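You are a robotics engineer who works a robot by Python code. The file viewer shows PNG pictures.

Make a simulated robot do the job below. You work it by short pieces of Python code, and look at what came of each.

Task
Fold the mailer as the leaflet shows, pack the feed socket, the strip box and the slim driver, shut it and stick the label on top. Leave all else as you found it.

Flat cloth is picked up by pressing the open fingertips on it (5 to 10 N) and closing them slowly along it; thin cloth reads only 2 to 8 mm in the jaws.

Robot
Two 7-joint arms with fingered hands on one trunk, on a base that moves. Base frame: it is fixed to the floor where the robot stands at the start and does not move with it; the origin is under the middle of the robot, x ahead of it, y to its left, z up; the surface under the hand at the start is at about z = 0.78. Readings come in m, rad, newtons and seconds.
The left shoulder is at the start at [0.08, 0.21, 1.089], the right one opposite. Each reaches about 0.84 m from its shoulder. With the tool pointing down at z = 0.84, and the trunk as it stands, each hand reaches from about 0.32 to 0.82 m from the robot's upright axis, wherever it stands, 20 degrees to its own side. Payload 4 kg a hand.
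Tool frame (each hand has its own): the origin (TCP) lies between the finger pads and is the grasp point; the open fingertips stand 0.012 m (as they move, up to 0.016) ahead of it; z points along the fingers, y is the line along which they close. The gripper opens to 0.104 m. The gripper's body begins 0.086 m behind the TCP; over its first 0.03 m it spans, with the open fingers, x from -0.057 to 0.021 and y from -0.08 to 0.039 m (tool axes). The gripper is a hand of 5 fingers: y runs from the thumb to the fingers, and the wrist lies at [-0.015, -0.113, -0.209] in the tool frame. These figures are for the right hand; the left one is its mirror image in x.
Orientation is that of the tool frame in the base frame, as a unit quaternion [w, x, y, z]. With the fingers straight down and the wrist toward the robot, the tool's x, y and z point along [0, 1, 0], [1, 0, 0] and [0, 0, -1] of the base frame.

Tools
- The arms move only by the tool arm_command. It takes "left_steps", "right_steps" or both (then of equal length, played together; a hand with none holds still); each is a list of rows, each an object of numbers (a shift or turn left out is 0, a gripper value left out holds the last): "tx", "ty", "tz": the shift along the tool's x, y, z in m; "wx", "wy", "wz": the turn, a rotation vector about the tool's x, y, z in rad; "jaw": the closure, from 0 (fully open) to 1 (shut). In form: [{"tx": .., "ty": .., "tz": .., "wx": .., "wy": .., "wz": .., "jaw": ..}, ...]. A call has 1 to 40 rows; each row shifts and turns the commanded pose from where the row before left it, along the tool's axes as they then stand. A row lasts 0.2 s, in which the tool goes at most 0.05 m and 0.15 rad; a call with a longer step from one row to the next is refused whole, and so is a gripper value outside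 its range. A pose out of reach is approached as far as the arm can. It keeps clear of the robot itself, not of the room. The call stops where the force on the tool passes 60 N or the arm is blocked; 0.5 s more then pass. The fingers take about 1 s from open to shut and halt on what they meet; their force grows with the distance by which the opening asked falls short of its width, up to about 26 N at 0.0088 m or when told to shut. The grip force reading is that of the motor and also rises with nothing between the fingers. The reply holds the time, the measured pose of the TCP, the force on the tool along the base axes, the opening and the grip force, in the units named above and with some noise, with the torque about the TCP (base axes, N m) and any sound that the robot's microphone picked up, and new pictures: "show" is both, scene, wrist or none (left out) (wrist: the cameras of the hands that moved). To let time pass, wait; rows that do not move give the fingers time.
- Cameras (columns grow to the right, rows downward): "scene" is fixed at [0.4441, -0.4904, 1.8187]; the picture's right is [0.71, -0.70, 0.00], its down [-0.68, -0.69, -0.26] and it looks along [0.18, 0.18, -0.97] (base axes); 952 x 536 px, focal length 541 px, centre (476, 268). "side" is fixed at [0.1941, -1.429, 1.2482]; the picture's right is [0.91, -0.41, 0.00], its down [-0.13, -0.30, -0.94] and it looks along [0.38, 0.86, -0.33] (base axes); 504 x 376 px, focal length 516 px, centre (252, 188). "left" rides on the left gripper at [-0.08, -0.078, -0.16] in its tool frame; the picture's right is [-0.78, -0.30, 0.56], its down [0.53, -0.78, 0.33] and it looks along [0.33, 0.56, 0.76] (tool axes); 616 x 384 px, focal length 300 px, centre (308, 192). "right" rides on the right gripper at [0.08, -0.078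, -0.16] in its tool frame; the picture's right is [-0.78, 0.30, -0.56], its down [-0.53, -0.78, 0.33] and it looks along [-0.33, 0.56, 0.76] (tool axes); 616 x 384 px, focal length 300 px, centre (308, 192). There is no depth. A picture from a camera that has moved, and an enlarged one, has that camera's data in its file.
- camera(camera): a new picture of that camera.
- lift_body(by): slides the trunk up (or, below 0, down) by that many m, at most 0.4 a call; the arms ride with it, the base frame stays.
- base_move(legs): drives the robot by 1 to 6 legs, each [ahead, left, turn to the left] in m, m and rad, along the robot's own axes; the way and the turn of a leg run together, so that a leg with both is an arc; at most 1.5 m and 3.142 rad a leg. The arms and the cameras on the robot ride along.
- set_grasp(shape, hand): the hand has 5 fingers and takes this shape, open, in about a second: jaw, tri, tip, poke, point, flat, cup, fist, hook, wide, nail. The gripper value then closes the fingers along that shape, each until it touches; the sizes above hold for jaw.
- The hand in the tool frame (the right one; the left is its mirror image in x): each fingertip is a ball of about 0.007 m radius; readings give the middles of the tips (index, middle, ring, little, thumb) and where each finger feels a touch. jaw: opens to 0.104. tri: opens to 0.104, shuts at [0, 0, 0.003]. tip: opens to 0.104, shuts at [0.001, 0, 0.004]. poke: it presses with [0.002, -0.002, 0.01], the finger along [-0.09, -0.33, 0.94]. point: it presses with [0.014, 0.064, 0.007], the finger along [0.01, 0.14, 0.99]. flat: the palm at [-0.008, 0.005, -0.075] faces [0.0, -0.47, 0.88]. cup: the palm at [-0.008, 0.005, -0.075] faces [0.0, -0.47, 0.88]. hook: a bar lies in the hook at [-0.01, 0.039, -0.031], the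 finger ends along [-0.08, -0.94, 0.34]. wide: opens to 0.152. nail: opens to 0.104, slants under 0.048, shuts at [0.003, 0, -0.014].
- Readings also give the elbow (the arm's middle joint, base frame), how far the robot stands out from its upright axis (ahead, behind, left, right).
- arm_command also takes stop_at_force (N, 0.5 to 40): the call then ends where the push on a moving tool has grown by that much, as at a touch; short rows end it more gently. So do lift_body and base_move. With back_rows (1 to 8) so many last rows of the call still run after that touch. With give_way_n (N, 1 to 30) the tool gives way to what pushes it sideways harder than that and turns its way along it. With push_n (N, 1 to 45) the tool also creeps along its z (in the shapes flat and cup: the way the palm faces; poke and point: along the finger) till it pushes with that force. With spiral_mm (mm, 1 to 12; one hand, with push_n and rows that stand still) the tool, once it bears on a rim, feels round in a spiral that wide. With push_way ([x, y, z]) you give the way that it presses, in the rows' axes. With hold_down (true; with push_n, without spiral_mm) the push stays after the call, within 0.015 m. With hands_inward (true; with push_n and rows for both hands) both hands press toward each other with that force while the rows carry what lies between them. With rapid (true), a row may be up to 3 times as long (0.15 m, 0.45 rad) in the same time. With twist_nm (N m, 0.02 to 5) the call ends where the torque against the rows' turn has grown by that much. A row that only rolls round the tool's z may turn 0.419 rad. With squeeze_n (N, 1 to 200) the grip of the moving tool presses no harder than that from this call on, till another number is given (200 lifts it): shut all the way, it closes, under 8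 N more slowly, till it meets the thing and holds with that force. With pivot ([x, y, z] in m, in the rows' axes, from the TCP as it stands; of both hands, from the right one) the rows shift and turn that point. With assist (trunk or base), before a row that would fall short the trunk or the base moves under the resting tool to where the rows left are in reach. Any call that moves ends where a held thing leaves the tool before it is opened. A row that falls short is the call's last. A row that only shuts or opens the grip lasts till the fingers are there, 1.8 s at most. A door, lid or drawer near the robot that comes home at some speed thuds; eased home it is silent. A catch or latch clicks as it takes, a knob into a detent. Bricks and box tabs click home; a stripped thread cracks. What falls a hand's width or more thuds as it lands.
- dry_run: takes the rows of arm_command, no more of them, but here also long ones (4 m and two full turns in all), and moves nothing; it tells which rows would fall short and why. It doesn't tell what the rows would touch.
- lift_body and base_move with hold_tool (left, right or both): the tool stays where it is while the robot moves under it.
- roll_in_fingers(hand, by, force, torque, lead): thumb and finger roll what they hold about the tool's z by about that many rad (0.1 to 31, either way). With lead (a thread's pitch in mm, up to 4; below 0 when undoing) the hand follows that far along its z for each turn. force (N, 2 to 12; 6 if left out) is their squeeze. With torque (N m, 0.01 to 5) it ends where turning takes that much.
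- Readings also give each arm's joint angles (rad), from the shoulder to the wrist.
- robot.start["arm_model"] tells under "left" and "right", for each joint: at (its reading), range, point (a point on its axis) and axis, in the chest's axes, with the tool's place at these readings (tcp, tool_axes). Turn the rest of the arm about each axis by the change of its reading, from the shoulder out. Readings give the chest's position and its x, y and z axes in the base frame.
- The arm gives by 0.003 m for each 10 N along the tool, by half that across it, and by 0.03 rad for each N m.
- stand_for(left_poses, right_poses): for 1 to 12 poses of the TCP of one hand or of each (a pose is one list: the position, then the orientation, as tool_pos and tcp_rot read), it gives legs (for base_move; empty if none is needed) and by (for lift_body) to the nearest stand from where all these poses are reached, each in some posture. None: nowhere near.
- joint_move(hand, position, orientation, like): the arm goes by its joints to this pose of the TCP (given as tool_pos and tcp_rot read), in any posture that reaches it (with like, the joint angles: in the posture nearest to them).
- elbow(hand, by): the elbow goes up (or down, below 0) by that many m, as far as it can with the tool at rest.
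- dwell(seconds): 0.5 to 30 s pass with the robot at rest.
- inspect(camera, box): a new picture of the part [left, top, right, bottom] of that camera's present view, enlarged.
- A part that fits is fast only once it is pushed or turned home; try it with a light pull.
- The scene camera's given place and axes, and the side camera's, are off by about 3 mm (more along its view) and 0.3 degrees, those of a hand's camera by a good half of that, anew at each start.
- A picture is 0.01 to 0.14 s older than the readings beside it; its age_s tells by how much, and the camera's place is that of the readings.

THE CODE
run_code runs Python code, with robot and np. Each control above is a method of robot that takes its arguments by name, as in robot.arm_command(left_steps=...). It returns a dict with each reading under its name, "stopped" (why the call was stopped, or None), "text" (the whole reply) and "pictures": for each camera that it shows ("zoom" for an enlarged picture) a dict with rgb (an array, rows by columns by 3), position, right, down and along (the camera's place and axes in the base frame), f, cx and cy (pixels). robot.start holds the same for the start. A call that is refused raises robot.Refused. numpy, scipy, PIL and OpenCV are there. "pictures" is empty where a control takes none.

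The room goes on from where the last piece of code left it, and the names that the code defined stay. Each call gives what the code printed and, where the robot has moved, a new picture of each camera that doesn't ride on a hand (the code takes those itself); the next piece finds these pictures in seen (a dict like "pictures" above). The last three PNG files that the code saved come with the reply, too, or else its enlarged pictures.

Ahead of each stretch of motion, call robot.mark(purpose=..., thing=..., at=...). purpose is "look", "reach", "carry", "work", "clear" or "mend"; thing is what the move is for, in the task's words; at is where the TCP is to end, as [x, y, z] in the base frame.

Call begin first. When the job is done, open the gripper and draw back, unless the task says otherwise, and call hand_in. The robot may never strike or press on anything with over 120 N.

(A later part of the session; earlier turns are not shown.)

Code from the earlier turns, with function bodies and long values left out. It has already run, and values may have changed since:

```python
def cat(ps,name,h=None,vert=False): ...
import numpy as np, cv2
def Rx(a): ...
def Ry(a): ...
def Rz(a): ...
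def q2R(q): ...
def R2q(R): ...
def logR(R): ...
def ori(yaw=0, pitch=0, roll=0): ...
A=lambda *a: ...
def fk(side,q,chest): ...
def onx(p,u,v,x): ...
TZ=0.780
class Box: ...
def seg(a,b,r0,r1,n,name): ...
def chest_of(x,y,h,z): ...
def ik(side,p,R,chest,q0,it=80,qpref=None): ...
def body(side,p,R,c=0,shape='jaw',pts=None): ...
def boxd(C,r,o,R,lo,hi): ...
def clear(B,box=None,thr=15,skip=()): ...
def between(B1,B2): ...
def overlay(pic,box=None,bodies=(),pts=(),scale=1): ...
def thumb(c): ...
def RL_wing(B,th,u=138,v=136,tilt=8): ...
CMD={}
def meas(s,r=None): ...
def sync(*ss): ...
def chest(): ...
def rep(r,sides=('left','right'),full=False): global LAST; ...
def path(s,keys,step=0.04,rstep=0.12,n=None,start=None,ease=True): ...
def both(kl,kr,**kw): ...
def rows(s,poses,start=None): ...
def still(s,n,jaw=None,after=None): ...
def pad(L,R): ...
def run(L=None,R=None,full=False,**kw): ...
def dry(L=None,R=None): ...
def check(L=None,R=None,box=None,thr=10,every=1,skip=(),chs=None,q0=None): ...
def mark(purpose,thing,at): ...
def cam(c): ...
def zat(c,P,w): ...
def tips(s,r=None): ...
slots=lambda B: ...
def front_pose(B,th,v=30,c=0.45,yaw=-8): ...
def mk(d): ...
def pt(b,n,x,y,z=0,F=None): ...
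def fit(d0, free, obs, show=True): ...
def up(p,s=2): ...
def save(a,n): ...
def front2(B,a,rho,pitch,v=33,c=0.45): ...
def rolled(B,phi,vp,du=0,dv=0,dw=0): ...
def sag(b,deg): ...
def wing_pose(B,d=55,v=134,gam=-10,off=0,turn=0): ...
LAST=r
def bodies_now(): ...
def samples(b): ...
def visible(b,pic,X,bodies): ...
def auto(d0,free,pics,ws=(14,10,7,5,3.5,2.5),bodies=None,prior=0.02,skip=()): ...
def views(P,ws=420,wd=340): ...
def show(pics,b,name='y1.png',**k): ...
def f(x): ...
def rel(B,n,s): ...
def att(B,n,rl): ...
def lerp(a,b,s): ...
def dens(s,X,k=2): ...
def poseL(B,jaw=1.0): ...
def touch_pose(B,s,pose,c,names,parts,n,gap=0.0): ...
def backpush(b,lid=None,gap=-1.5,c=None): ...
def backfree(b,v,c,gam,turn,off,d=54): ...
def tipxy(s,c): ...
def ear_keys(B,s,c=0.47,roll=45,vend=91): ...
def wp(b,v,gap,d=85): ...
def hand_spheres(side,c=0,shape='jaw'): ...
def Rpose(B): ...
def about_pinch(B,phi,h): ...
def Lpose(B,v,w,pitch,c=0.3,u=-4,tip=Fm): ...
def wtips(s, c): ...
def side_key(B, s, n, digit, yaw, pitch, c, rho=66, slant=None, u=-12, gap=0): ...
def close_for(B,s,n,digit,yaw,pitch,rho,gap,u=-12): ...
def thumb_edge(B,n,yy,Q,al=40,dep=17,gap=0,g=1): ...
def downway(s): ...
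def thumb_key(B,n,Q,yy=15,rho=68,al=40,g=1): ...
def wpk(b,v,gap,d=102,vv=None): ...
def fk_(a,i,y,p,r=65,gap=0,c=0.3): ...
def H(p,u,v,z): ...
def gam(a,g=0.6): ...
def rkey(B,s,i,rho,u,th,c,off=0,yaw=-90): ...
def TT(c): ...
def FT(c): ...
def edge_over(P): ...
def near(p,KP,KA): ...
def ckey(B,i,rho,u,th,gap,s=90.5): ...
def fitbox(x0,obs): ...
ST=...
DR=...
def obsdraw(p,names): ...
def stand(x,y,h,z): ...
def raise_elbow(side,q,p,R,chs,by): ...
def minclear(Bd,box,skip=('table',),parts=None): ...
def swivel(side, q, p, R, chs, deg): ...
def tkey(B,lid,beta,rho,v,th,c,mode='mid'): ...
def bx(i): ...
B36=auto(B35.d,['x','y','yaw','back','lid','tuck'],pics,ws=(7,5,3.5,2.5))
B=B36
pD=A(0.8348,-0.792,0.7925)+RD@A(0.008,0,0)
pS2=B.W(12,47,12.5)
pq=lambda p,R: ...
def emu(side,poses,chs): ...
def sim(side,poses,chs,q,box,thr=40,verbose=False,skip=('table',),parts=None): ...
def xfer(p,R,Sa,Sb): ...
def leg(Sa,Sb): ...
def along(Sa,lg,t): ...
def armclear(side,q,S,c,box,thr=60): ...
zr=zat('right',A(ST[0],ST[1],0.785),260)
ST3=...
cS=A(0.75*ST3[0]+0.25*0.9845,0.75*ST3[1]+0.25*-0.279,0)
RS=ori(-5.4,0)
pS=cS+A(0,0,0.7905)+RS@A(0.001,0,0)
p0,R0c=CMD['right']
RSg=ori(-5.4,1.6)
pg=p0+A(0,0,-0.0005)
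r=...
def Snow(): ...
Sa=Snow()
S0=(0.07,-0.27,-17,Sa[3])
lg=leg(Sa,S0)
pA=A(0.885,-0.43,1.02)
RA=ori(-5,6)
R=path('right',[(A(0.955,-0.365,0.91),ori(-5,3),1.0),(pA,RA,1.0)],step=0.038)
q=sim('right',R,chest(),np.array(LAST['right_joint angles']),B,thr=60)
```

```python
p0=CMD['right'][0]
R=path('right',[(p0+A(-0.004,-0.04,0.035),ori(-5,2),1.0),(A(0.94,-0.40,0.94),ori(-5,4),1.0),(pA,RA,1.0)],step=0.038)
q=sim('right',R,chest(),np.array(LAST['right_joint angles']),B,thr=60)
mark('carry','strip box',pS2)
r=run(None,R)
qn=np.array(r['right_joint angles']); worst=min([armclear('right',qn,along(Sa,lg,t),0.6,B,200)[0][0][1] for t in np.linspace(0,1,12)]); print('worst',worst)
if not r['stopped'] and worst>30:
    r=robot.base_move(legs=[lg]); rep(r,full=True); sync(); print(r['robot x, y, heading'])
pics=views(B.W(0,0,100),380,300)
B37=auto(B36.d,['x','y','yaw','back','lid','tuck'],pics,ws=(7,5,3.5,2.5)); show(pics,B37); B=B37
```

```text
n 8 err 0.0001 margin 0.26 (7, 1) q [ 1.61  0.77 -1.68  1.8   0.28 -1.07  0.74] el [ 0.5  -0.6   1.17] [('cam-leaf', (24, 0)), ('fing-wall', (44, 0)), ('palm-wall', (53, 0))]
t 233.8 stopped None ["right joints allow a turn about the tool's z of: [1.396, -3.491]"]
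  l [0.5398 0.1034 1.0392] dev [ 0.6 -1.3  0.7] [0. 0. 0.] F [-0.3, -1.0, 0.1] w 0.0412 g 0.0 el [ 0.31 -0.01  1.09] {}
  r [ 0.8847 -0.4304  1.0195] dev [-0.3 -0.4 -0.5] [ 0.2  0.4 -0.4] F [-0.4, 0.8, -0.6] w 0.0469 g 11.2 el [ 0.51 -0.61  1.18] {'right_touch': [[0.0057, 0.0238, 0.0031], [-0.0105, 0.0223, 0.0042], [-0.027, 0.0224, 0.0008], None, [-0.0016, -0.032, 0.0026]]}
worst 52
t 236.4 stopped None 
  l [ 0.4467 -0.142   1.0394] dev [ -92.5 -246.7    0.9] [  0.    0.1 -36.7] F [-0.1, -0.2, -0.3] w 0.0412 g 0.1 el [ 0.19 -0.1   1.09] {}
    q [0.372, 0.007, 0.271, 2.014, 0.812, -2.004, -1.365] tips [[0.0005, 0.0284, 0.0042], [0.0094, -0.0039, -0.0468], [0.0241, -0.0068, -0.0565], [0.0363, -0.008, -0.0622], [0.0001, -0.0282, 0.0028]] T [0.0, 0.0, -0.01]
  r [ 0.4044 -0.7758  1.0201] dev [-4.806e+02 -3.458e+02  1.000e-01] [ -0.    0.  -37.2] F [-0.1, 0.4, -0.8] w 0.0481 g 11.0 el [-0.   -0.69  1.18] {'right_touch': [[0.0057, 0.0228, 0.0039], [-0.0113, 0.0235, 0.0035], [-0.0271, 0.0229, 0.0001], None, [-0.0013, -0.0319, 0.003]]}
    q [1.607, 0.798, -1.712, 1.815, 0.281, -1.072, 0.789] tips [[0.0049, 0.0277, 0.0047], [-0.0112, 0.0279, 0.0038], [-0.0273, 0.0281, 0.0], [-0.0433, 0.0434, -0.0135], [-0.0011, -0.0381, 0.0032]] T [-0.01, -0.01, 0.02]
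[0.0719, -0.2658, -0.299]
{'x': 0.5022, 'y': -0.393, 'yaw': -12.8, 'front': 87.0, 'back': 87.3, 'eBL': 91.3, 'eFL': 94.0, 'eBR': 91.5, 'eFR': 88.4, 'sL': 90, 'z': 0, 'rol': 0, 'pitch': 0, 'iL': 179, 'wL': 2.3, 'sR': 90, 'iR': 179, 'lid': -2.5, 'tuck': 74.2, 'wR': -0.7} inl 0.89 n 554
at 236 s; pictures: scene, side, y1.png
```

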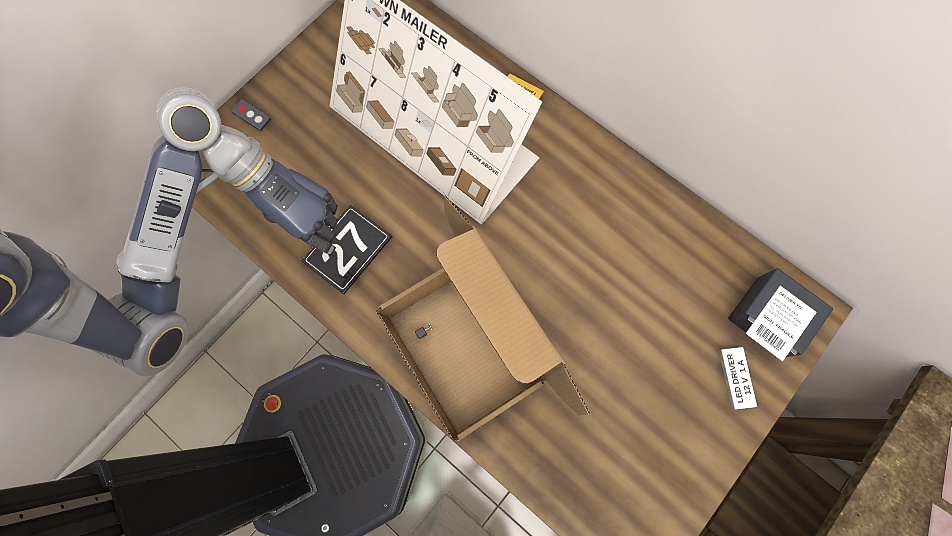

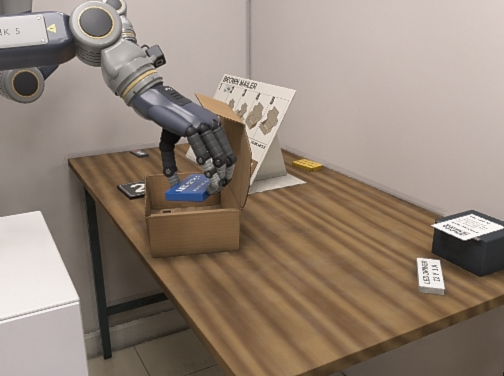

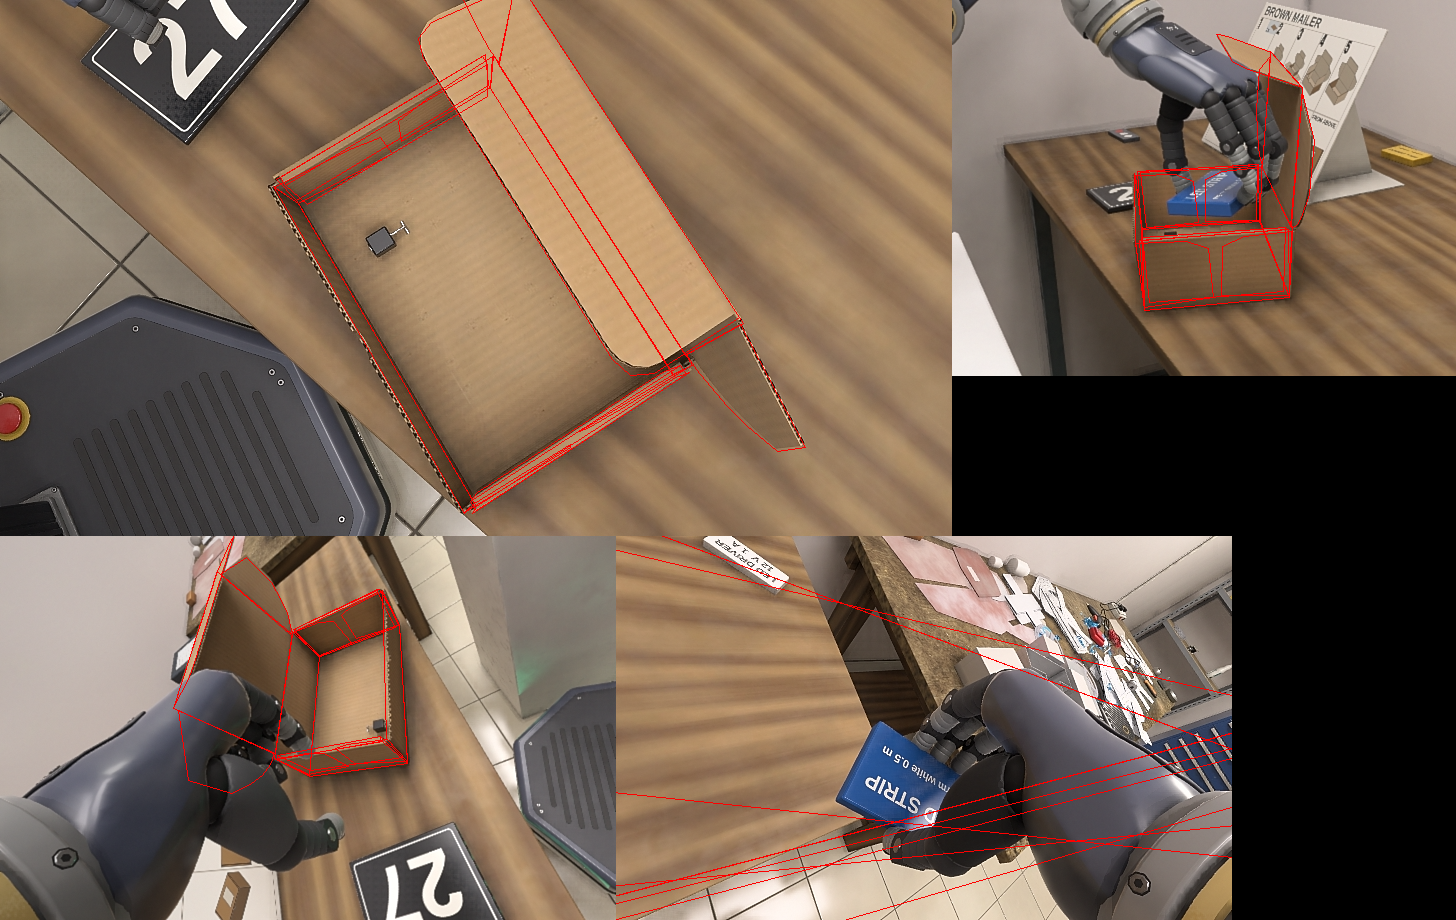

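```python
print(B.L(H(pics[0],381,241,0.795)).round(0),B.L(H(pics[0],407,234,0.788)).round(0))
RS2=B.R@ori(0,1.6); pS2=B.W(19,44,12.0)
R=path('right',[(B.W(-35,-190,170),ori(-22,3),1.0),(B.W(-15,-50,132),RS2,1.0),(B.W(10,35,95),RS2,1.0),(pS2+A(0,0,0.045),RS2,1.0),(pS2+A(0,0,0.010),RS2,1.0)],step=0.038)
RR=[(p,Q,0.62) for p,Q,_ in R]
check(None,RR,B,thr=25)
dmin=min(min(v.min() for k,v in B.dist(np.array([p+Q@A(x,y,0.011) for x in(-0.043,0,0.043) for y in(-0.033,0.023)]),np.zeros(6)).items() if k!='base') for p,Q,_ in R); print('strip clearance',dmin)
if dmin>12:
    mark('carry','strip box',pS2)
    r=run(None,R)
    if not r['stopped']:
        r=run(None,path('right',[(pS2-A(0,0,0.001),RS2,1.0)],n=3,ease=False),stop_at_force=3,full=True)
save(up(cam('right'),2),'y1.png')
```

```text
[-47.  69.  13.] [-28.  65.   6.]
n 17 hands (50, 'fing', 'cam', 13) q {'l': [0.37, 0.01, 0.27, 2.01, 0.81, -2.0, -1.36], 'r': [-0.09, 0.49, -1.24, 0.9, -0.23, -0.86, 1.4]}
{'r fing-back': '14@16[14-16]', 'r fing-lid': '16@15[14-16]', 'r thumb-table': '13@16[16-16]', 'r fing-table': '15@16[16-16]', 'r thumb-base': '11@16[16-16]', 'r fing-base': '12@16[16-16]'}
strip clearance 35.115966769391086
t 240.6 stopped None ["right joints allow a turn about the tool's z of: [0.524, -0.349]"]
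  l [ 0.4479 -0.1398  1.0386] dev [ 1.2  2.2 -0.8] [-0.1 -0.  -0. ] F [0.6, 0.6, -0.2] w 0.0412 g 0.1 el [ 0.19 -0.1   1.09] {}
  r [ 0.5312 -0.353   0.8031] dev [ 0.7  1.3 -1.4] [ 0.   0.1 -0.1] F [0.1, 0.0, -1.4] w 0.0472 g 11.2 el [ 0.13 -0.36  1.12] {'right_touch': [[0.0055, 0.0235, 0.0036], [-0.0108, 0.0233, 0.0036], [-0.027, 0.0232, 0.0006], None, [-0.0008, -0.0318, 0.003]]}
t 241.9 stopped stopped in row 3 (right hand): the force on the tool changed by as much as was asked; the commanded pose now lies on the row's line, as far along as the tool got ["right joints allow a turn about the tool's z of: [0.349, 0.0]", "stopped in row 3 (right hand): the force on the tool changed by as much as was asked; the commanded pose now lies on the row's line, as far along as the tool got"]
  l [ 0.4484 -0.1399  1.0384] dev [ 1.7  2.1 -1. ] [-0.1 -0.  -0. ] F [-0.2, -0.7, -0.4] w 0.0412 g 0.1 el [ 0.19 -0.1   1.09] {}
    q [0.372, 0.009, 0.271, 2.014, 0.812, -2.004, -1.365] tips [[0.0005, 0.0284, 0.0042], [0.0094, -0.0039, -0.0468], [0.0241, -0.0068, -0.0565], [0.0363, -0.008, -0.0622], [0.0001, -0.0282, 0.0028]] T [0.0, 0.02, -0.03]
  r [ 0.5329 -0.3533  0.7966] dev [2.4 1.  3.1] [ 0.1  0.2 -0.1] F [0.0, 0.5, -1.0] w 0.0472 g 11.2 el [ 0.13 -0.36  1.12] {'right_touch': [[0.0042, 0.0239, 0.0036], [-0.0109, 0.0233, 0.004], [-0.0273, 0.0225, 0.0009], None, [-0.0012, -0.032, 0.0032]]}
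    q [1.78, -0.508, -1.868, 0.867, -0.988, -0.49, 0.654] tips [[0.0053, 0.0282, 0.0046], [-0.0112, 0.0279, 0.0038], [-0.029, 0.028, -0.0002], [-0.0433, 0.0434, -0.0135], [-0.0012, -0.0372, 0.0028]] T [0.03, -0.02, 0.01]
at 242 s; pictures: scene, side, y1.png
```

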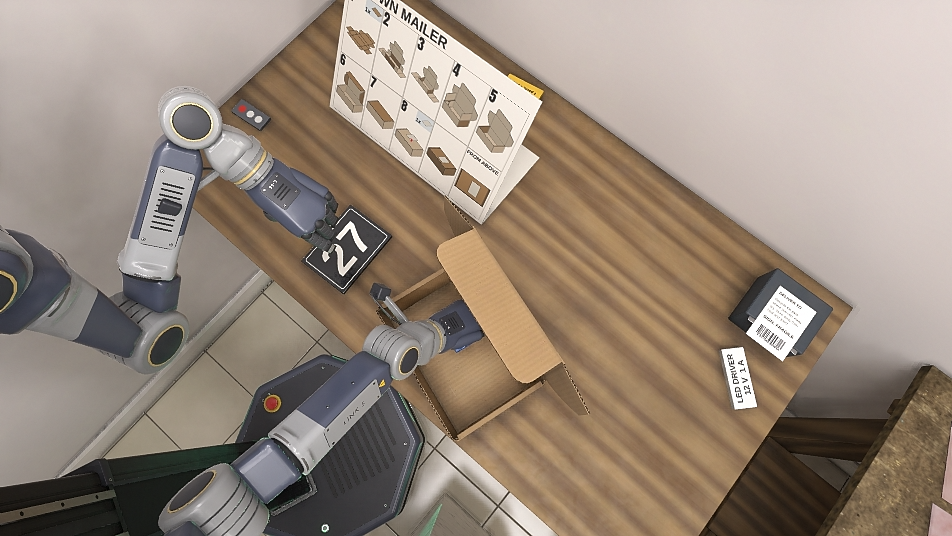

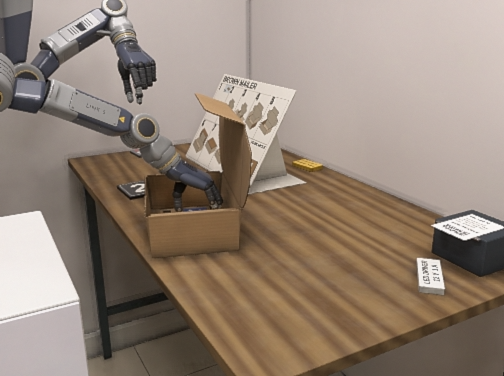

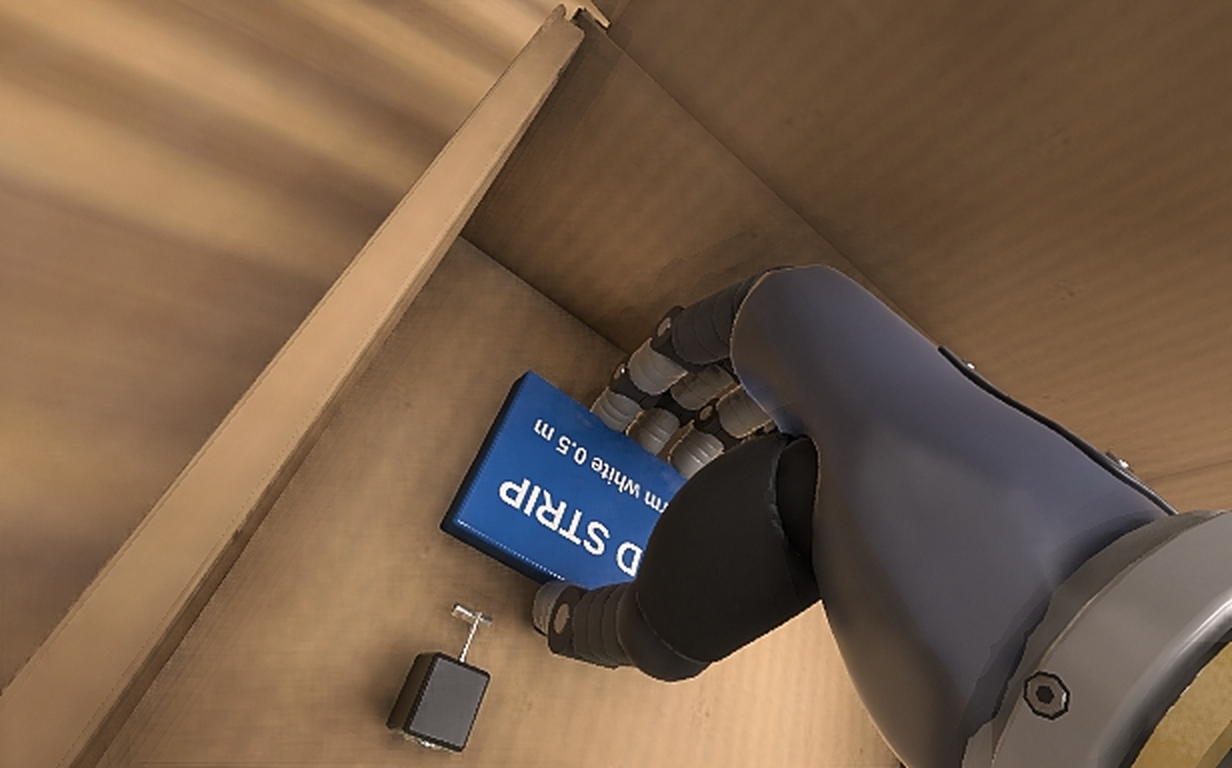

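```python
sync('right'); p0,R0c=CMD['right']
Sa=Snow(); S3=(0.32,-0.255,8,Sa[3]); lg=leg(Sa,S3)
pP,RP=xfer(A(0.775,-0.69,1.0),ori(-30,3),S3,Sa); print(pP.round(3))
R=[(p0,R0c,0.555)]*2+path('right',[(p0+A(0,0,0.04),R0c,0.555),(B.W(8,30,100),R0c,0.56),(B.W(-20,-50,140),B.R@ori(-4,2),0.58),(B.W(-55,-230,190),ori(-32,3),0.6),(pP,RP,0.6)],start=(p0,R0c,0.555),step=0.043)
check(None,R,B,thr=15); dry(None,R)
```

```text
[ 0.299 -0.853  1.   ]
n 20 hands (52, 'fing', 'cam', 4) q {'l': [0.36, 0.01, 0.26, 2.02, 0.81, -2.0, -1.35], 'r': [1.2, 0.14, -0.42, 1.76, 0.13, -1.2, -0.1]}
{'r thumb-table': '5@0[0-1]', 'r fing-table': '7@0[0-1]', 'r thumb-base': '3@0[0-1]', 'r fing-base': '4@0[0-1]', 'r fing-back': '9@0[0-2]', 'r fing-lid': '13@2[2-3]'}
DRY every row is in reach
right fingertips at the last pose, as now bent (base frame): [[0.319, -0.874, 0.997], [0.305, -0.883, 0.997], [0.291, -0.892, 1.001], [0.287, -0.913, 1.015], [0.276, -0.824, 0.994]]
at 242 s; pictures: scene, side
```

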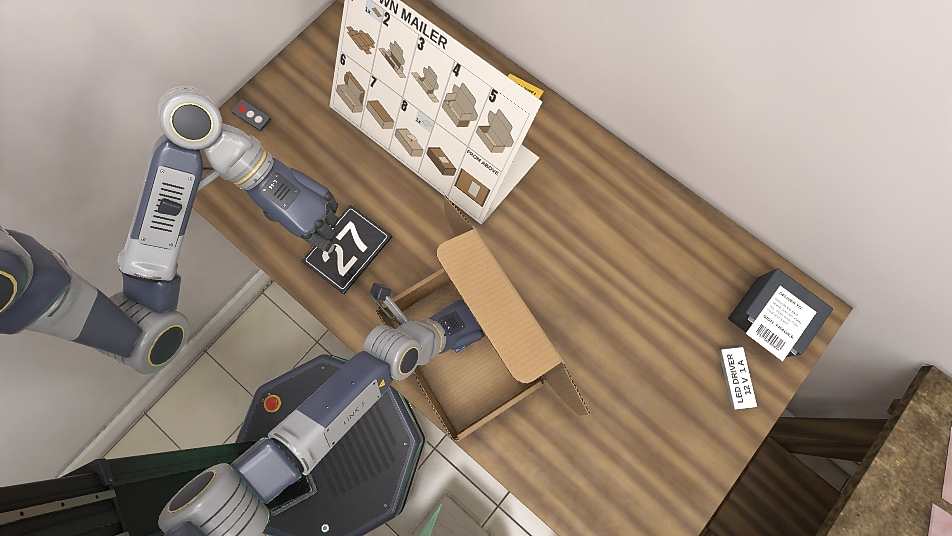

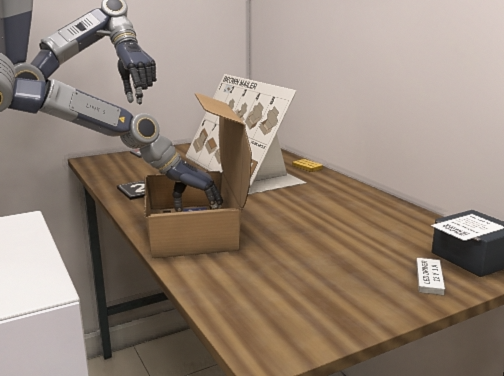

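```python
p1=p0+B.R@A(-0.004,0,0.0005)
R=[(p0,R0c,0.565),(p1,R0c,0.565)]+path('right',[(p1+A(0,0,0.04),R0c,0.565),(B.W(6,30,100),R0c,0.57),(B.W(-20,-50,140),B.R@ori(-4,2),0.58),(B.W(-55,-230,190),ori(-32,3),0.6),(pP,RP,0.6)],start=(p1,R0c,0.565),step=0.043)
mark('clear','strip box',B.W(-20,-50,140)); r=run(None,R[:8])
mark('reach','slim driver',pD)
if not r['stopped']: r=run(None,R[8:],full=True)
qn=np.array(r['right_joint angles']); qL=np.array(r['left_joint angles'])
for t in np.linspace(0,1,7): print(armclear('right',qn,along(Sa,lg,t),0.6,B,80),armclear('left',qL,along(Sa,lg,t),0.6,B,80))
cat([zat('scene',B.W(0,0,40),260)],'y1.png')
```

```text
t 245.0 stopped None ["right joints allow a turn about the tool's z of: [1.571, -4.014]", 'heard: click, click']
  l [ 0.4481 -0.1397  1.0385] dev [ 1.4  2.3 -0.9] [-0.1 -0.  -0. ] F [-1.0, 0.7, 0.1] w 0.0412 g 0.1 el [ 0.19 -0.1   1.09] {}
  r [ 0.4639 -0.4476  0.9272] dev [-1.6  1.7 -0.1] [-0.3 -0.1  0.3] F [-0.3, -0.9, 0.0] w 0.0632 g 0.0 el [ 0.04 -0.43  1.1 ] {}
t 247.9 stopped None ["right joints allow a turn about the tool's z of: [3.491, -3.316]"]
  l [ 0.4493 -0.1412  1.0377] dev [ 2.6  0.8 -1.7] [0. 0. 0.] F [-0.7, 0.4, -0.3] w 0.0412 g 0.0 el [ 0.19 -0.1   1.09] {}
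    q [0.372, 0.009, 0.271, 2.014, 0.812, -2.005, -1.363] tips [[0.0005, 0.0284, 0.0042], [0.0094, -0.0039, -0.0468], [0.0241, -0.0068, -0.0565], [0.0363, -0.008, -0.0622], [0.0001, -0.0282, 0.0028]] T [-0.01, -0.01, 0.0]
  r [ 0.2982 -0.8534  1.    ] dev [-0.9 -0.5  0. ] [0.1 0.1 0.3] F [0.0, 0.1, 0.2] w 0.0619 g 0.1 el [ 0.08 -0.51  1.09] {}
    q [1.101, 0.133, -0.298, 1.772, 0.129, -1.206, -0.133] tips [[0.0052, 0.0381, 0.0043], [-0.0105, 0.0384, 0.0044], [-0.0278, 0.0377, 0.0004], [-0.0423, 0.0398, -0.0124], [0.0005, -0.039, 0.0028]] T [0.01, -0.02, 0.0]
([('thumb-cab', 61), ('fing-cab', 76)], array([ 0.29, -0.85,  1.  ])) ([], array([ 0.45, -0.14,  1.04]))
([], array([ 0.38, -0.84,  1.  ])) ([], array([ 0.48, -0.12,  1.04]))
([], array([ 0.46, -0.82,  1.  ])) ([], array([ 0.51, -0.09,  1.04]))
([], array([ 0.54, -0.8 ,  1.  ])) ([], array([ 0.54, -0.07,  1.04]))
([], array([ 0.62, -0.77,  1.  ])) ([], array([ 0.56, -0.04,  1.04]))
([('fore-tuck', 52)], array([ 0.7 , -0.73,  1.  ])) ([], array([ 0.58, -0.01,  1.04]))
([('fore-tuck', 11), ('upper-tuck', 29), ('fore-lid', 68)], array([ 0.77, -0.69,  1.  ])) ([], array([0.61, 0.02, 1.04]))
at 248 s; pictures: scene, side, y1.png
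```

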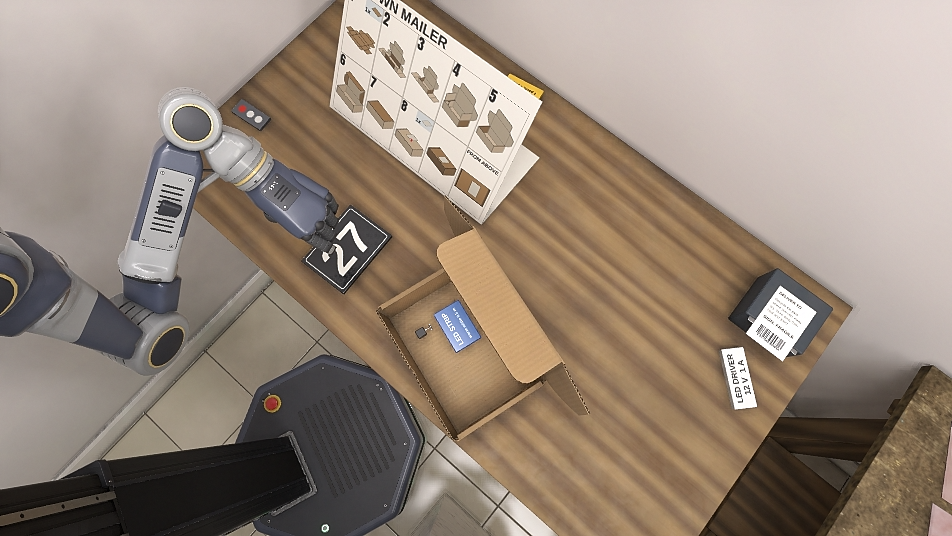

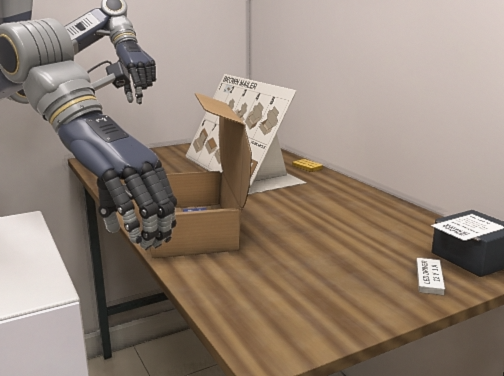

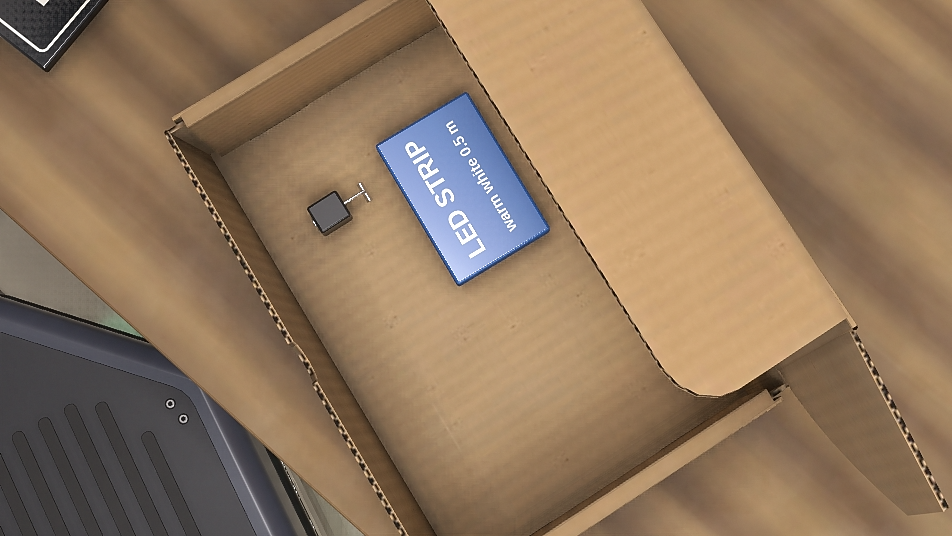

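```python
pics=views(B.W(0,0,100),380,300)
B38=auto(B37.d,['x','y','yaw','front','back','lid','tuck','sL','iL','sR','iR'],pics[:3],ws=(5,3.5,2.5))
za=zat('scene',B.W(0,120,10),120); zb_=zat('left',B.W(0,-120,20),103); zc=zat('scene',B.W(0,-128,50),120)
cat([np.hstack([gam(za['rgb']),gam(zc['rgb'])]),gam(up(zb_,2))],'y1.png',vert=True)
```

```text
{'x': 0.5019, 'y': -0.3927, 'yaw': -12.8, 'front': 86.8, 'back': 87.0, 'eBL': 91.3, 'eFL': 94.0, 'eBR': 91.5, 'eFR': 88.4, 'sL': 90.8, 'z': 0, 'rol': 0, 'pitch': 0, 'iL': 180.2, 'wL': 2.3, 'sR': 90.5, 'iR': 180.5, 'lid': -2.4, 'tuck': 74.6, 'wR': -0.7} inl 0.88 n 537
at 248 s; pictures: y1.png
```

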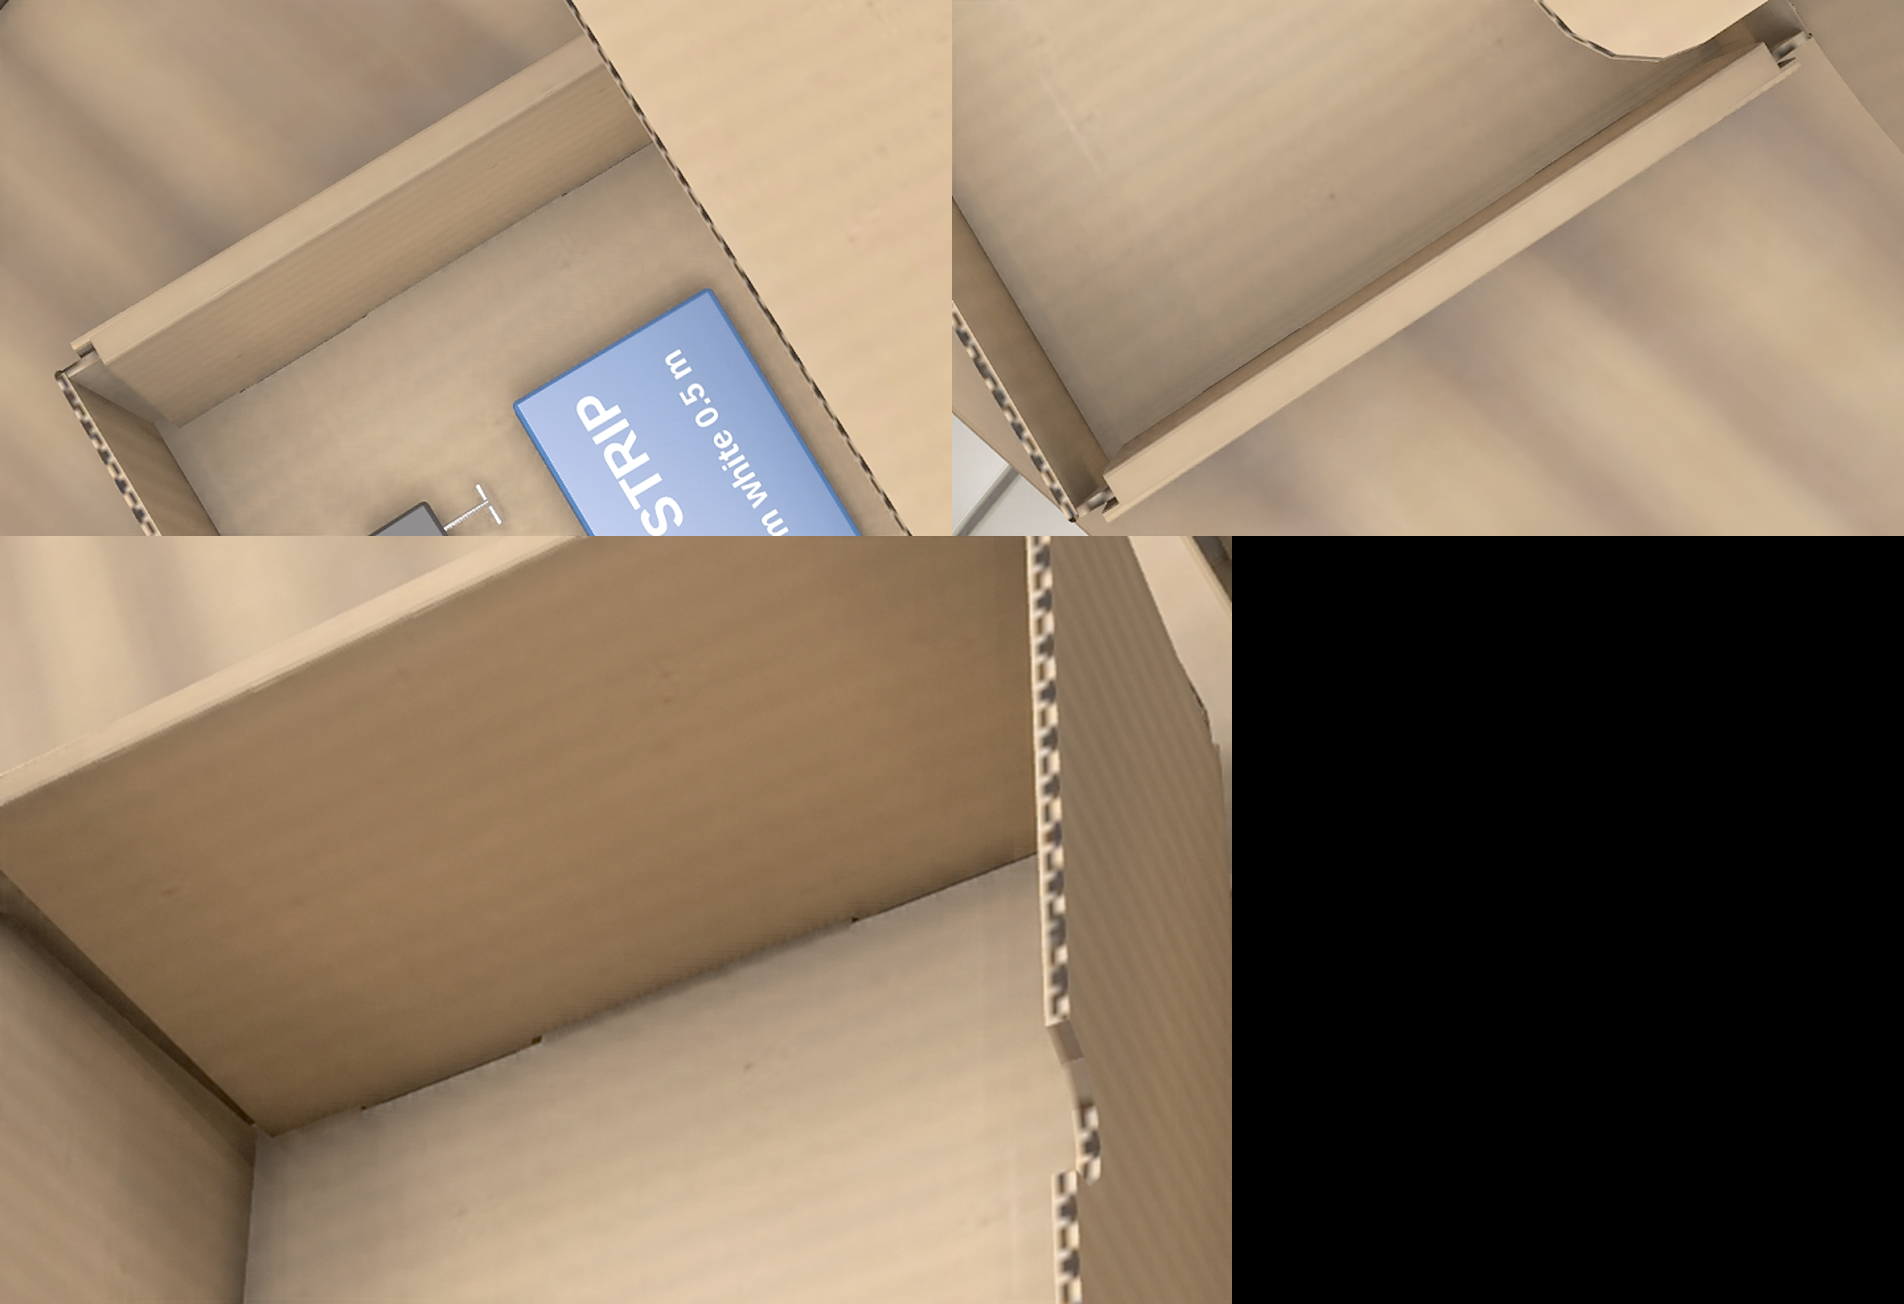

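```python
B=B38
mark('reach','slim driver',pD)
r=robot.elbow(hand='right',by=0.05); rep(r,full=True); sync()
qn=np.array(r['right_joint angles'])
worst=min([armclear('right',qn,along(Sa,lg,t),0.6,B,200)[0][0][1] for t in np.linspace(0,1,12)]); print('worst',worst)
RD=ori(51.3-90,1.0); pD=A(0.8348,-0.792,0.7905)+RD@A(0.004,0,0)
pP3,RP3=xfer(*CMD['right'],Sa,S3)
P1=path('right',[(pD+A(-0.005,0.005,0.08),RD,0.6),(pD,RD,0.6)],start=(pP3,RP3,0.6))
q=sim('right',P1,stand(*S3),qn,B,thr=60)
if worst>35:
    r=robot.base_move(legs=[lg]); rep(r); sync(); print(r['robot x, y, heading'])
```

```text
t 250.8 stopped None 
  l [ 0.4495 -0.1409  1.0374] dev [ 2.8  1.1 -2. ] [0. 0. 0.] F [-0.1, -0.9, -0.2] w 0.0412 g 0.1 el [ 0.19 -0.1   1.09] {}
    q [0.372, 0.007, 0.271, 2.014, 0.812, -2.002, -1.367] tips [[0.0005, 0.0284, 0.0042], [0.0094, -0.0039, -0.0468], [0.0241, -0.0068, -0.0565], [0.0363, -0.008, -0.0622], [0.0001, -0.0282, 0.0028]] T [-0.02, -0.03, 0.02]
  r [ 0.3002 -0.853   1.    ] dev [ 1.1 -0.1  0. ] [-0.2 -0.1  0.4] F [-0.6, -0.2, 0.2] w 0.0619 g 0.1 el [ 0.26 -0.47  1.14] {}
    q [-0.325, 0.597, 1.592, 1.772, -0.133, -1.199, -0.771] tips [[0.0052, 0.0381, 0.0043], [-0.0105, 0.0384, 0.0044], [-0.0278, 0.0377, 0.0004], [-0.0423, 0.0398, -0.0124], [0.0005, -0.039, 0.0028]] T [0.0, 0.0, 0.01]
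worst 19
  n 8 err 0.0002 margin 0.48 (7, 4) q [ 0.52  0.72  1.33  0.51 -0.34 -0.37 -0.8 ] el [ 0.61 -0.51  1.16] [('fing-disp', (25, 6)), ('upper-tuck', (34, 0)), ('fore-tuck', (41, 0)), ('palm-disp', (43, 7)), ('upper-lid', (58, 0))]
at 251 s; pictures: scene, side
```

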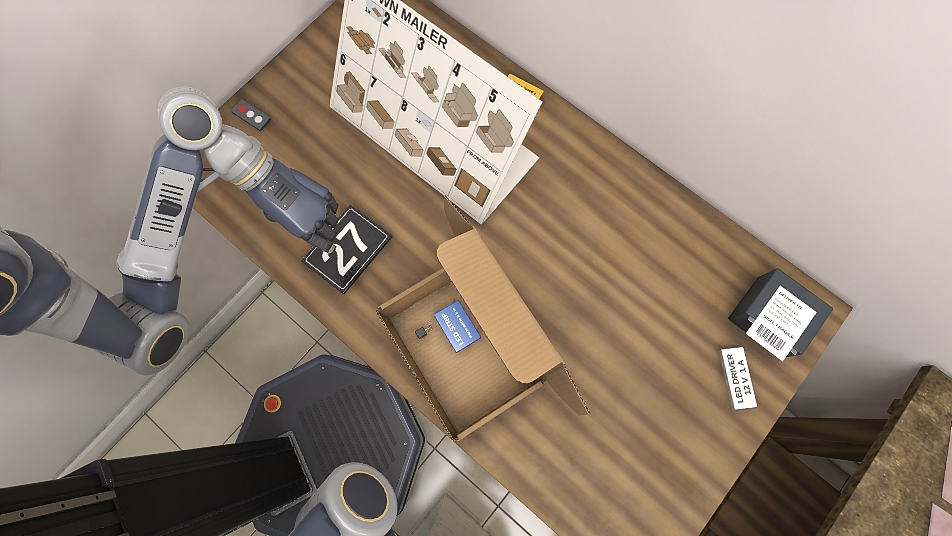

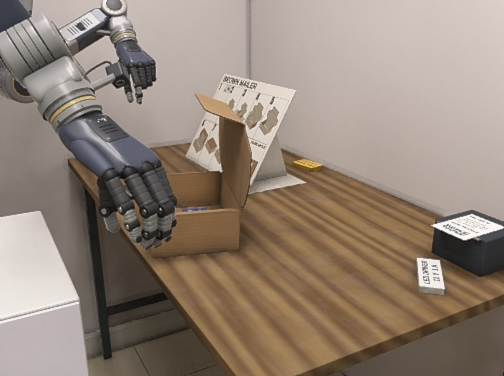

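```python
for dz,dxy in((0.21,0.0),(0.17,0.0),(0.14,0.0)):
    pH3=pD+A(0,0,dz); pH,RH=xfer(pH3,RD,S3,Sa)
    R=path('right',[(pH,RH,0.6)],step=0.04)
    q=sim('right',R,chest(),qn,B,thr=80)
    print(dz,pH.round(3),min([armclear('right',q,along(Sa,lg,t),0.6,B,200)[0][0][::-1] for t in np.linspace(0,1,12)]))
```

```text
n 4 err 0.0 margin 0.84 (0, 6) q [ 0.16  0.85  1.32  1.33 -0.42 -1.04 -0.66] el [ 0.29 -0.57  1.19] [('thumb-cab', (64, 0))]
0.21 [ 0.313 -0.969  1.   ] (66, 'upper-tuck')
  n 4 err 0.0 margin 0.86 (0, 6) q [ 0.17  0.8   1.36  1.24 -0.38 -0.94 -0.68] el [ 0.29 -0.57  1.18] [('thumb-cab', (55, 2)), ('fing-cab', (76, 0))]
0.17 [ 0.313 -0.969  0.961] (56, 'upper-tuck')
  n 4 err 0.0 margin 0.88 (0, 6) q [ 0.19  0.77  1.38  1.16 -0.36 -0.85 -0.7 ] el [ 0.28 -0.57  1.17] [('thumb-cab', (52, 1)), ('fing-cab', (72, 0))]
0.14 [ 0.313 -0.969  0.931] (50, 'upper-tuck')
at 251 s; pictures: none, as the robot has not moved
```

```python
ps=cam('scene'); pr=cam('right')
for z in(0.75,0.85,0.95): print(z,H(ps,935,367,z).round(2),H(ps,838,536,z).round(2))
pH3=pD+A(0,0,0.17); pH,RH=xfer(pH3,RD,S3,Sa)
pts_=[xfer(pH,RH,Sa,along(Sa,lg,t))[0] for t in np.linspace(0,1,6)]; print(np.round(pts_,2))
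save(overlay(pr,pts=[H(ps,838,536,z) for z in(0.75,0.8,0.85,0.9,0.95)]+pts_,scale=2),'y1.png')
```

```text
0.75 [ 1.14 -1.06  0.75] [ 0.76 -1.11  0.75]
0.85 [ 1.07 -1.01  0.85] [ 0.73 -1.05  0.85]
0.95 [ 1.01 -0.95  0.95] [ 0.7  -0.99  0.95]
[[ 0.31 -0.97  0.96]
 [ 0.42 -0.95  0.96]
 [ 0.53 -0.92  0.96]
 [ 0.64 -0.89  0.96]
 [ 0.74 -0.84  0.96]
 [ 0.84 -0.79  0.96]]
at 251 s; pictures: y1.png
```

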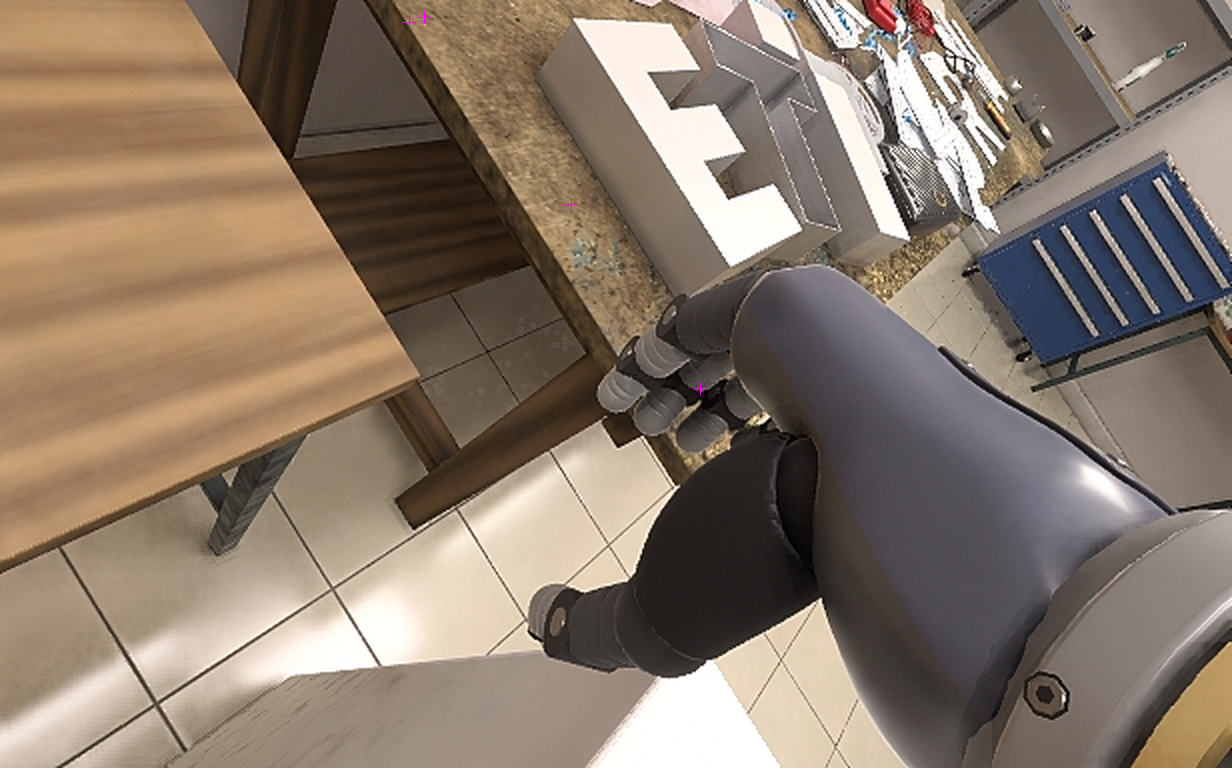

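```python
pH3=pD+A(-0.005,0.005,0.21); pH,RH=xfer(pH3,RD,S3,Sa)
R=path('right',[(pH,RH,0.6)],step=0.04)
mark('reach','slim driver',pD)
r=run(None,R,full=True)
qn=np.array(r['right_joint angles'])
worst=min([armclear('right',qn,along(Sa,lg,t),0.6,B,200)[0][0][1] for t in np.linspace(0,1,12)]); print('worst',worst)
if worst>35 and not r['stopped']:
    r=robot.base_move(legs=[lg]); rep(r); sync(); print(r['robot x, y, heading'])
    hv=pD+A(-0.003,0.003,0.045)
    R=path('right',[(hv,RD,0.6)],step=0.04)
    q=sim('right',R+[(pD,RD,0.6)],chest(),np.array(LAST['right_joint angles']),B,thr=60); dry(None,R+[(pD,RD,0.6)])
    lab=np.array([[0.881,-0.734+0,0.8555],[0.885,-0.772,0.8555],[0.889,-0.811,0.8555]])
    print('label',min((np.linalg.norm(body('right',p,Q,j)[0][:,None]-lab[None],axis=-1)-body('right',p,Q,j)[1][:,None]).min() for p,Q,j in R+[(pD,RD,0.6)]))
```

```text
t 252.2 stopped None ["right joints allow a turn about the tool's z of: [2.094, -1.745]"]
  l [ 0.4482 -0.1418  1.0384] dev [-1.3 -0.9  1. ] [0. 0. 0.] F [1.0, 0.0, -0.1] w 0.0412 g 0.0 el [ 0.19 -0.1   1.09] {}
    q [0.372, 0.007, 0.271, 2.016, 0.813, -2.004, -1.365] tips [[0.0005, 0.0284, 0.0042], [0.0094, -0.0039, -0.0468], [0.0241, -0.0068, -0.0565], [0.0363, -0.008, -0.0622], [0.0001, -0.0282, 0.0028]] T [0.0, 0.02, -0.01]
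  r [ 0.3085 -0.9642  1.0001] dev [-2.6 -2.  -0.4] [-0.1  0.1 -0.3] F [0.0, 0.7, 0.6] w 0.062 g 0.1 el [ 0.3  -0.57  1.18] {}
    q [0.136, 0.84, 1.34, 1.365, -0.417, -1.052, -0.675] tips [[0.0052, 0.0381, 0.0043], [-0.0105, 0.0384, 0.0044], [-0.0278, 0.0377, 0.0004], [-0.0423, 0.0398, -0.0124], [0.0005, -0.039, 0.0028]] T [0.0, 0.01, 0.03]
worst 64
t 254.8 stopped None 
  l [0.607  0.019  1.0384] dev [157.5 159.9   1. ] [ 0.2  0.  24.9] F [-0.6, 0.0, -0.5] w 0.0412 g 0.0 el [ 0.35 -0.05  1.09] {}
  r [ 0.8262 -0.7847  1.0009] dev [5.151e+02 1.775e+02 4.000e-01] [-0.  -0.  24.8] F [0.1, 0.1, -0.5] w 0.062 g 0.1 el [ 0.64 -0.43  1.19] {}
[0.3159, -0.2583, 0.141]
  n 6 err 0.0001 margin 0.49 (5, 4) q [ 0.51  0.71  1.31  0.52 -0.32 -0.38 -0.79] el [ 0.61 -0.51  1.16] [('fing-disp', (25, 5)), ('palm-disp', (43, 5)), ('fore-lid', (60, 5))]
DRY every row is in reach
right fingertips at the last pose, as now bent (base frame): [[0.871, -0.81, 0.787], [0.86, -0.823, 0.787], [0.85, -0.836, 0.791], [0.842, -0.849, 0.803], [0.807, -0.766, 0.786]]
label 0.00799169875978089
at 255 s; pictures: scene, side
```

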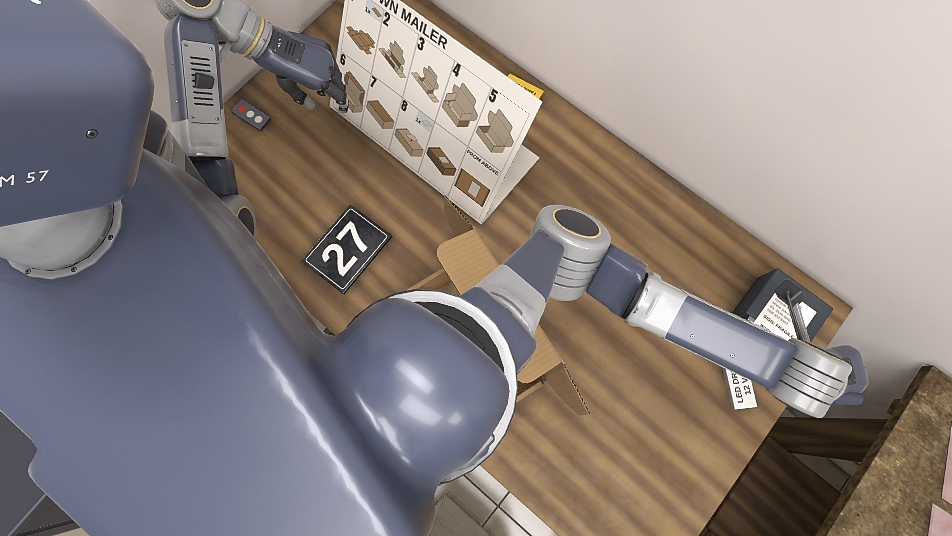

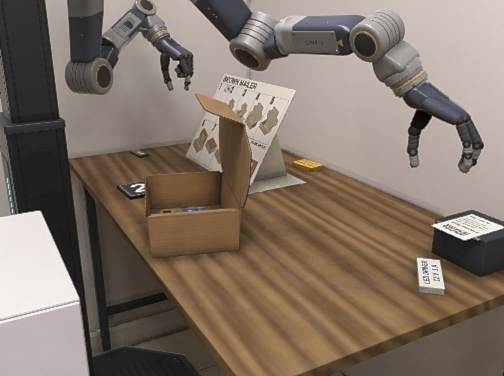

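```python
FLc,FRc,BLc=A(0.881,-0.734,0.8555),A(0.889,-0.811,0.8555),A(0.995,-0.7238,0.8555)
lab=np.array([FLc+(FRc-FLc)*a+(BLc-FLc)*b for a in np.linspace(0,1,16) for b in np.linspace(0,0.4,8)])
def labclear(X):
    out=[]
    for p,Q,j in X:
        C,rr,_=body('right',p,Q,j); out.append((np.linalg.norm(C[:,None]-lab[None],axis=-1)-rr[:,None]).min()*1000)
    return np.round(out)
pD=A(0.8348,-0.792,0.7905)+RD@A(-0.008,0,0)
hv=pD+RD@A(-0.022,-0.004,0)+A(0,0,0.042)
R=path('right',[(hv+RD@A(-0.008,-0.008,0)+A(0,0,0.07),RD,0.61),(hv,RD,0.61)],step=0.04)
R2=path('right',[(pD+RD@A(-0.006,0,0)+A(0,0,0.018),RD,0.61),(pD,RD,0.61)],start=R[-1],step=0.012)
print(labclear(R),labclear(R2))
mark('reach','slim driver',pD)
r=run(None,R,full=True)
pr=cam('right')
cs=[A(DR[0],DR[1],TZ)+Rz(DR[2])@A(sx*DR[3]/2,sy*DR[4]/2,sz*DR[5]) for sx in(-1,1) for sy in(-1,1) for sz in(0,1)]
save(overlay(pr,pts=cs+[FLc,FRc],scale=2),'y1.png'); save(up(zat('side',A(0.85,-0.79,0.84),150),2),'y3.png')
```

```text
[121.  99.  77.  58.  45.  35.] [28. 21. 16. 14. 14.]
t 256.7 stopped None ["right joints allow a turn about the tool's z of: [0.349, -0.873]"]
  l [0.6053 0.0181 1.039 ] dev [-1.7 -0.9  0.6] [0. 0. 0.] F [-0.6, -0.3, 0.6] w 0.0412 g 0.0 el [ 0.36 -0.05  1.09] {}
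    q [0.372, 0.005, 0.271, 2.012, 0.812, -2.002, -1.368] tips [[0.0005, 0.0284, 0.0042], [0.0094, -0.0039, -0.0468], [0.0241, -0.0068, -0.0565], [0.0363, -0.008, -0.0622], [0.0001, -0.0282, 0.0028]] T [0.01, -0.01, -0.03]
  r [ 0.8134 -0.8148  0.8316] dev [ 0.5 -1.9 -0.8] [ 0.2 -0.1 -0. ] F [0.2, 0.3, 0.8] w 0.0596 g 0.1 el [ 0.61 -0.5   1.16] {}
    q [0.452, 0.707, 1.33, 0.768, -0.225, -0.581, -0.869] tips [[0.0061, 0.0372, 0.004], [-0.0116, 0.0367, 0.0044], [-0.0273, 0.0362, 0.0005], [-0.0423, 0.0398, -0.0124], [-0.0009, -0.0384, 0.0026]] T [0.0, 0.01, -0.01]
at 257 s; pictures: scene, side, y1.png, y3.png
```

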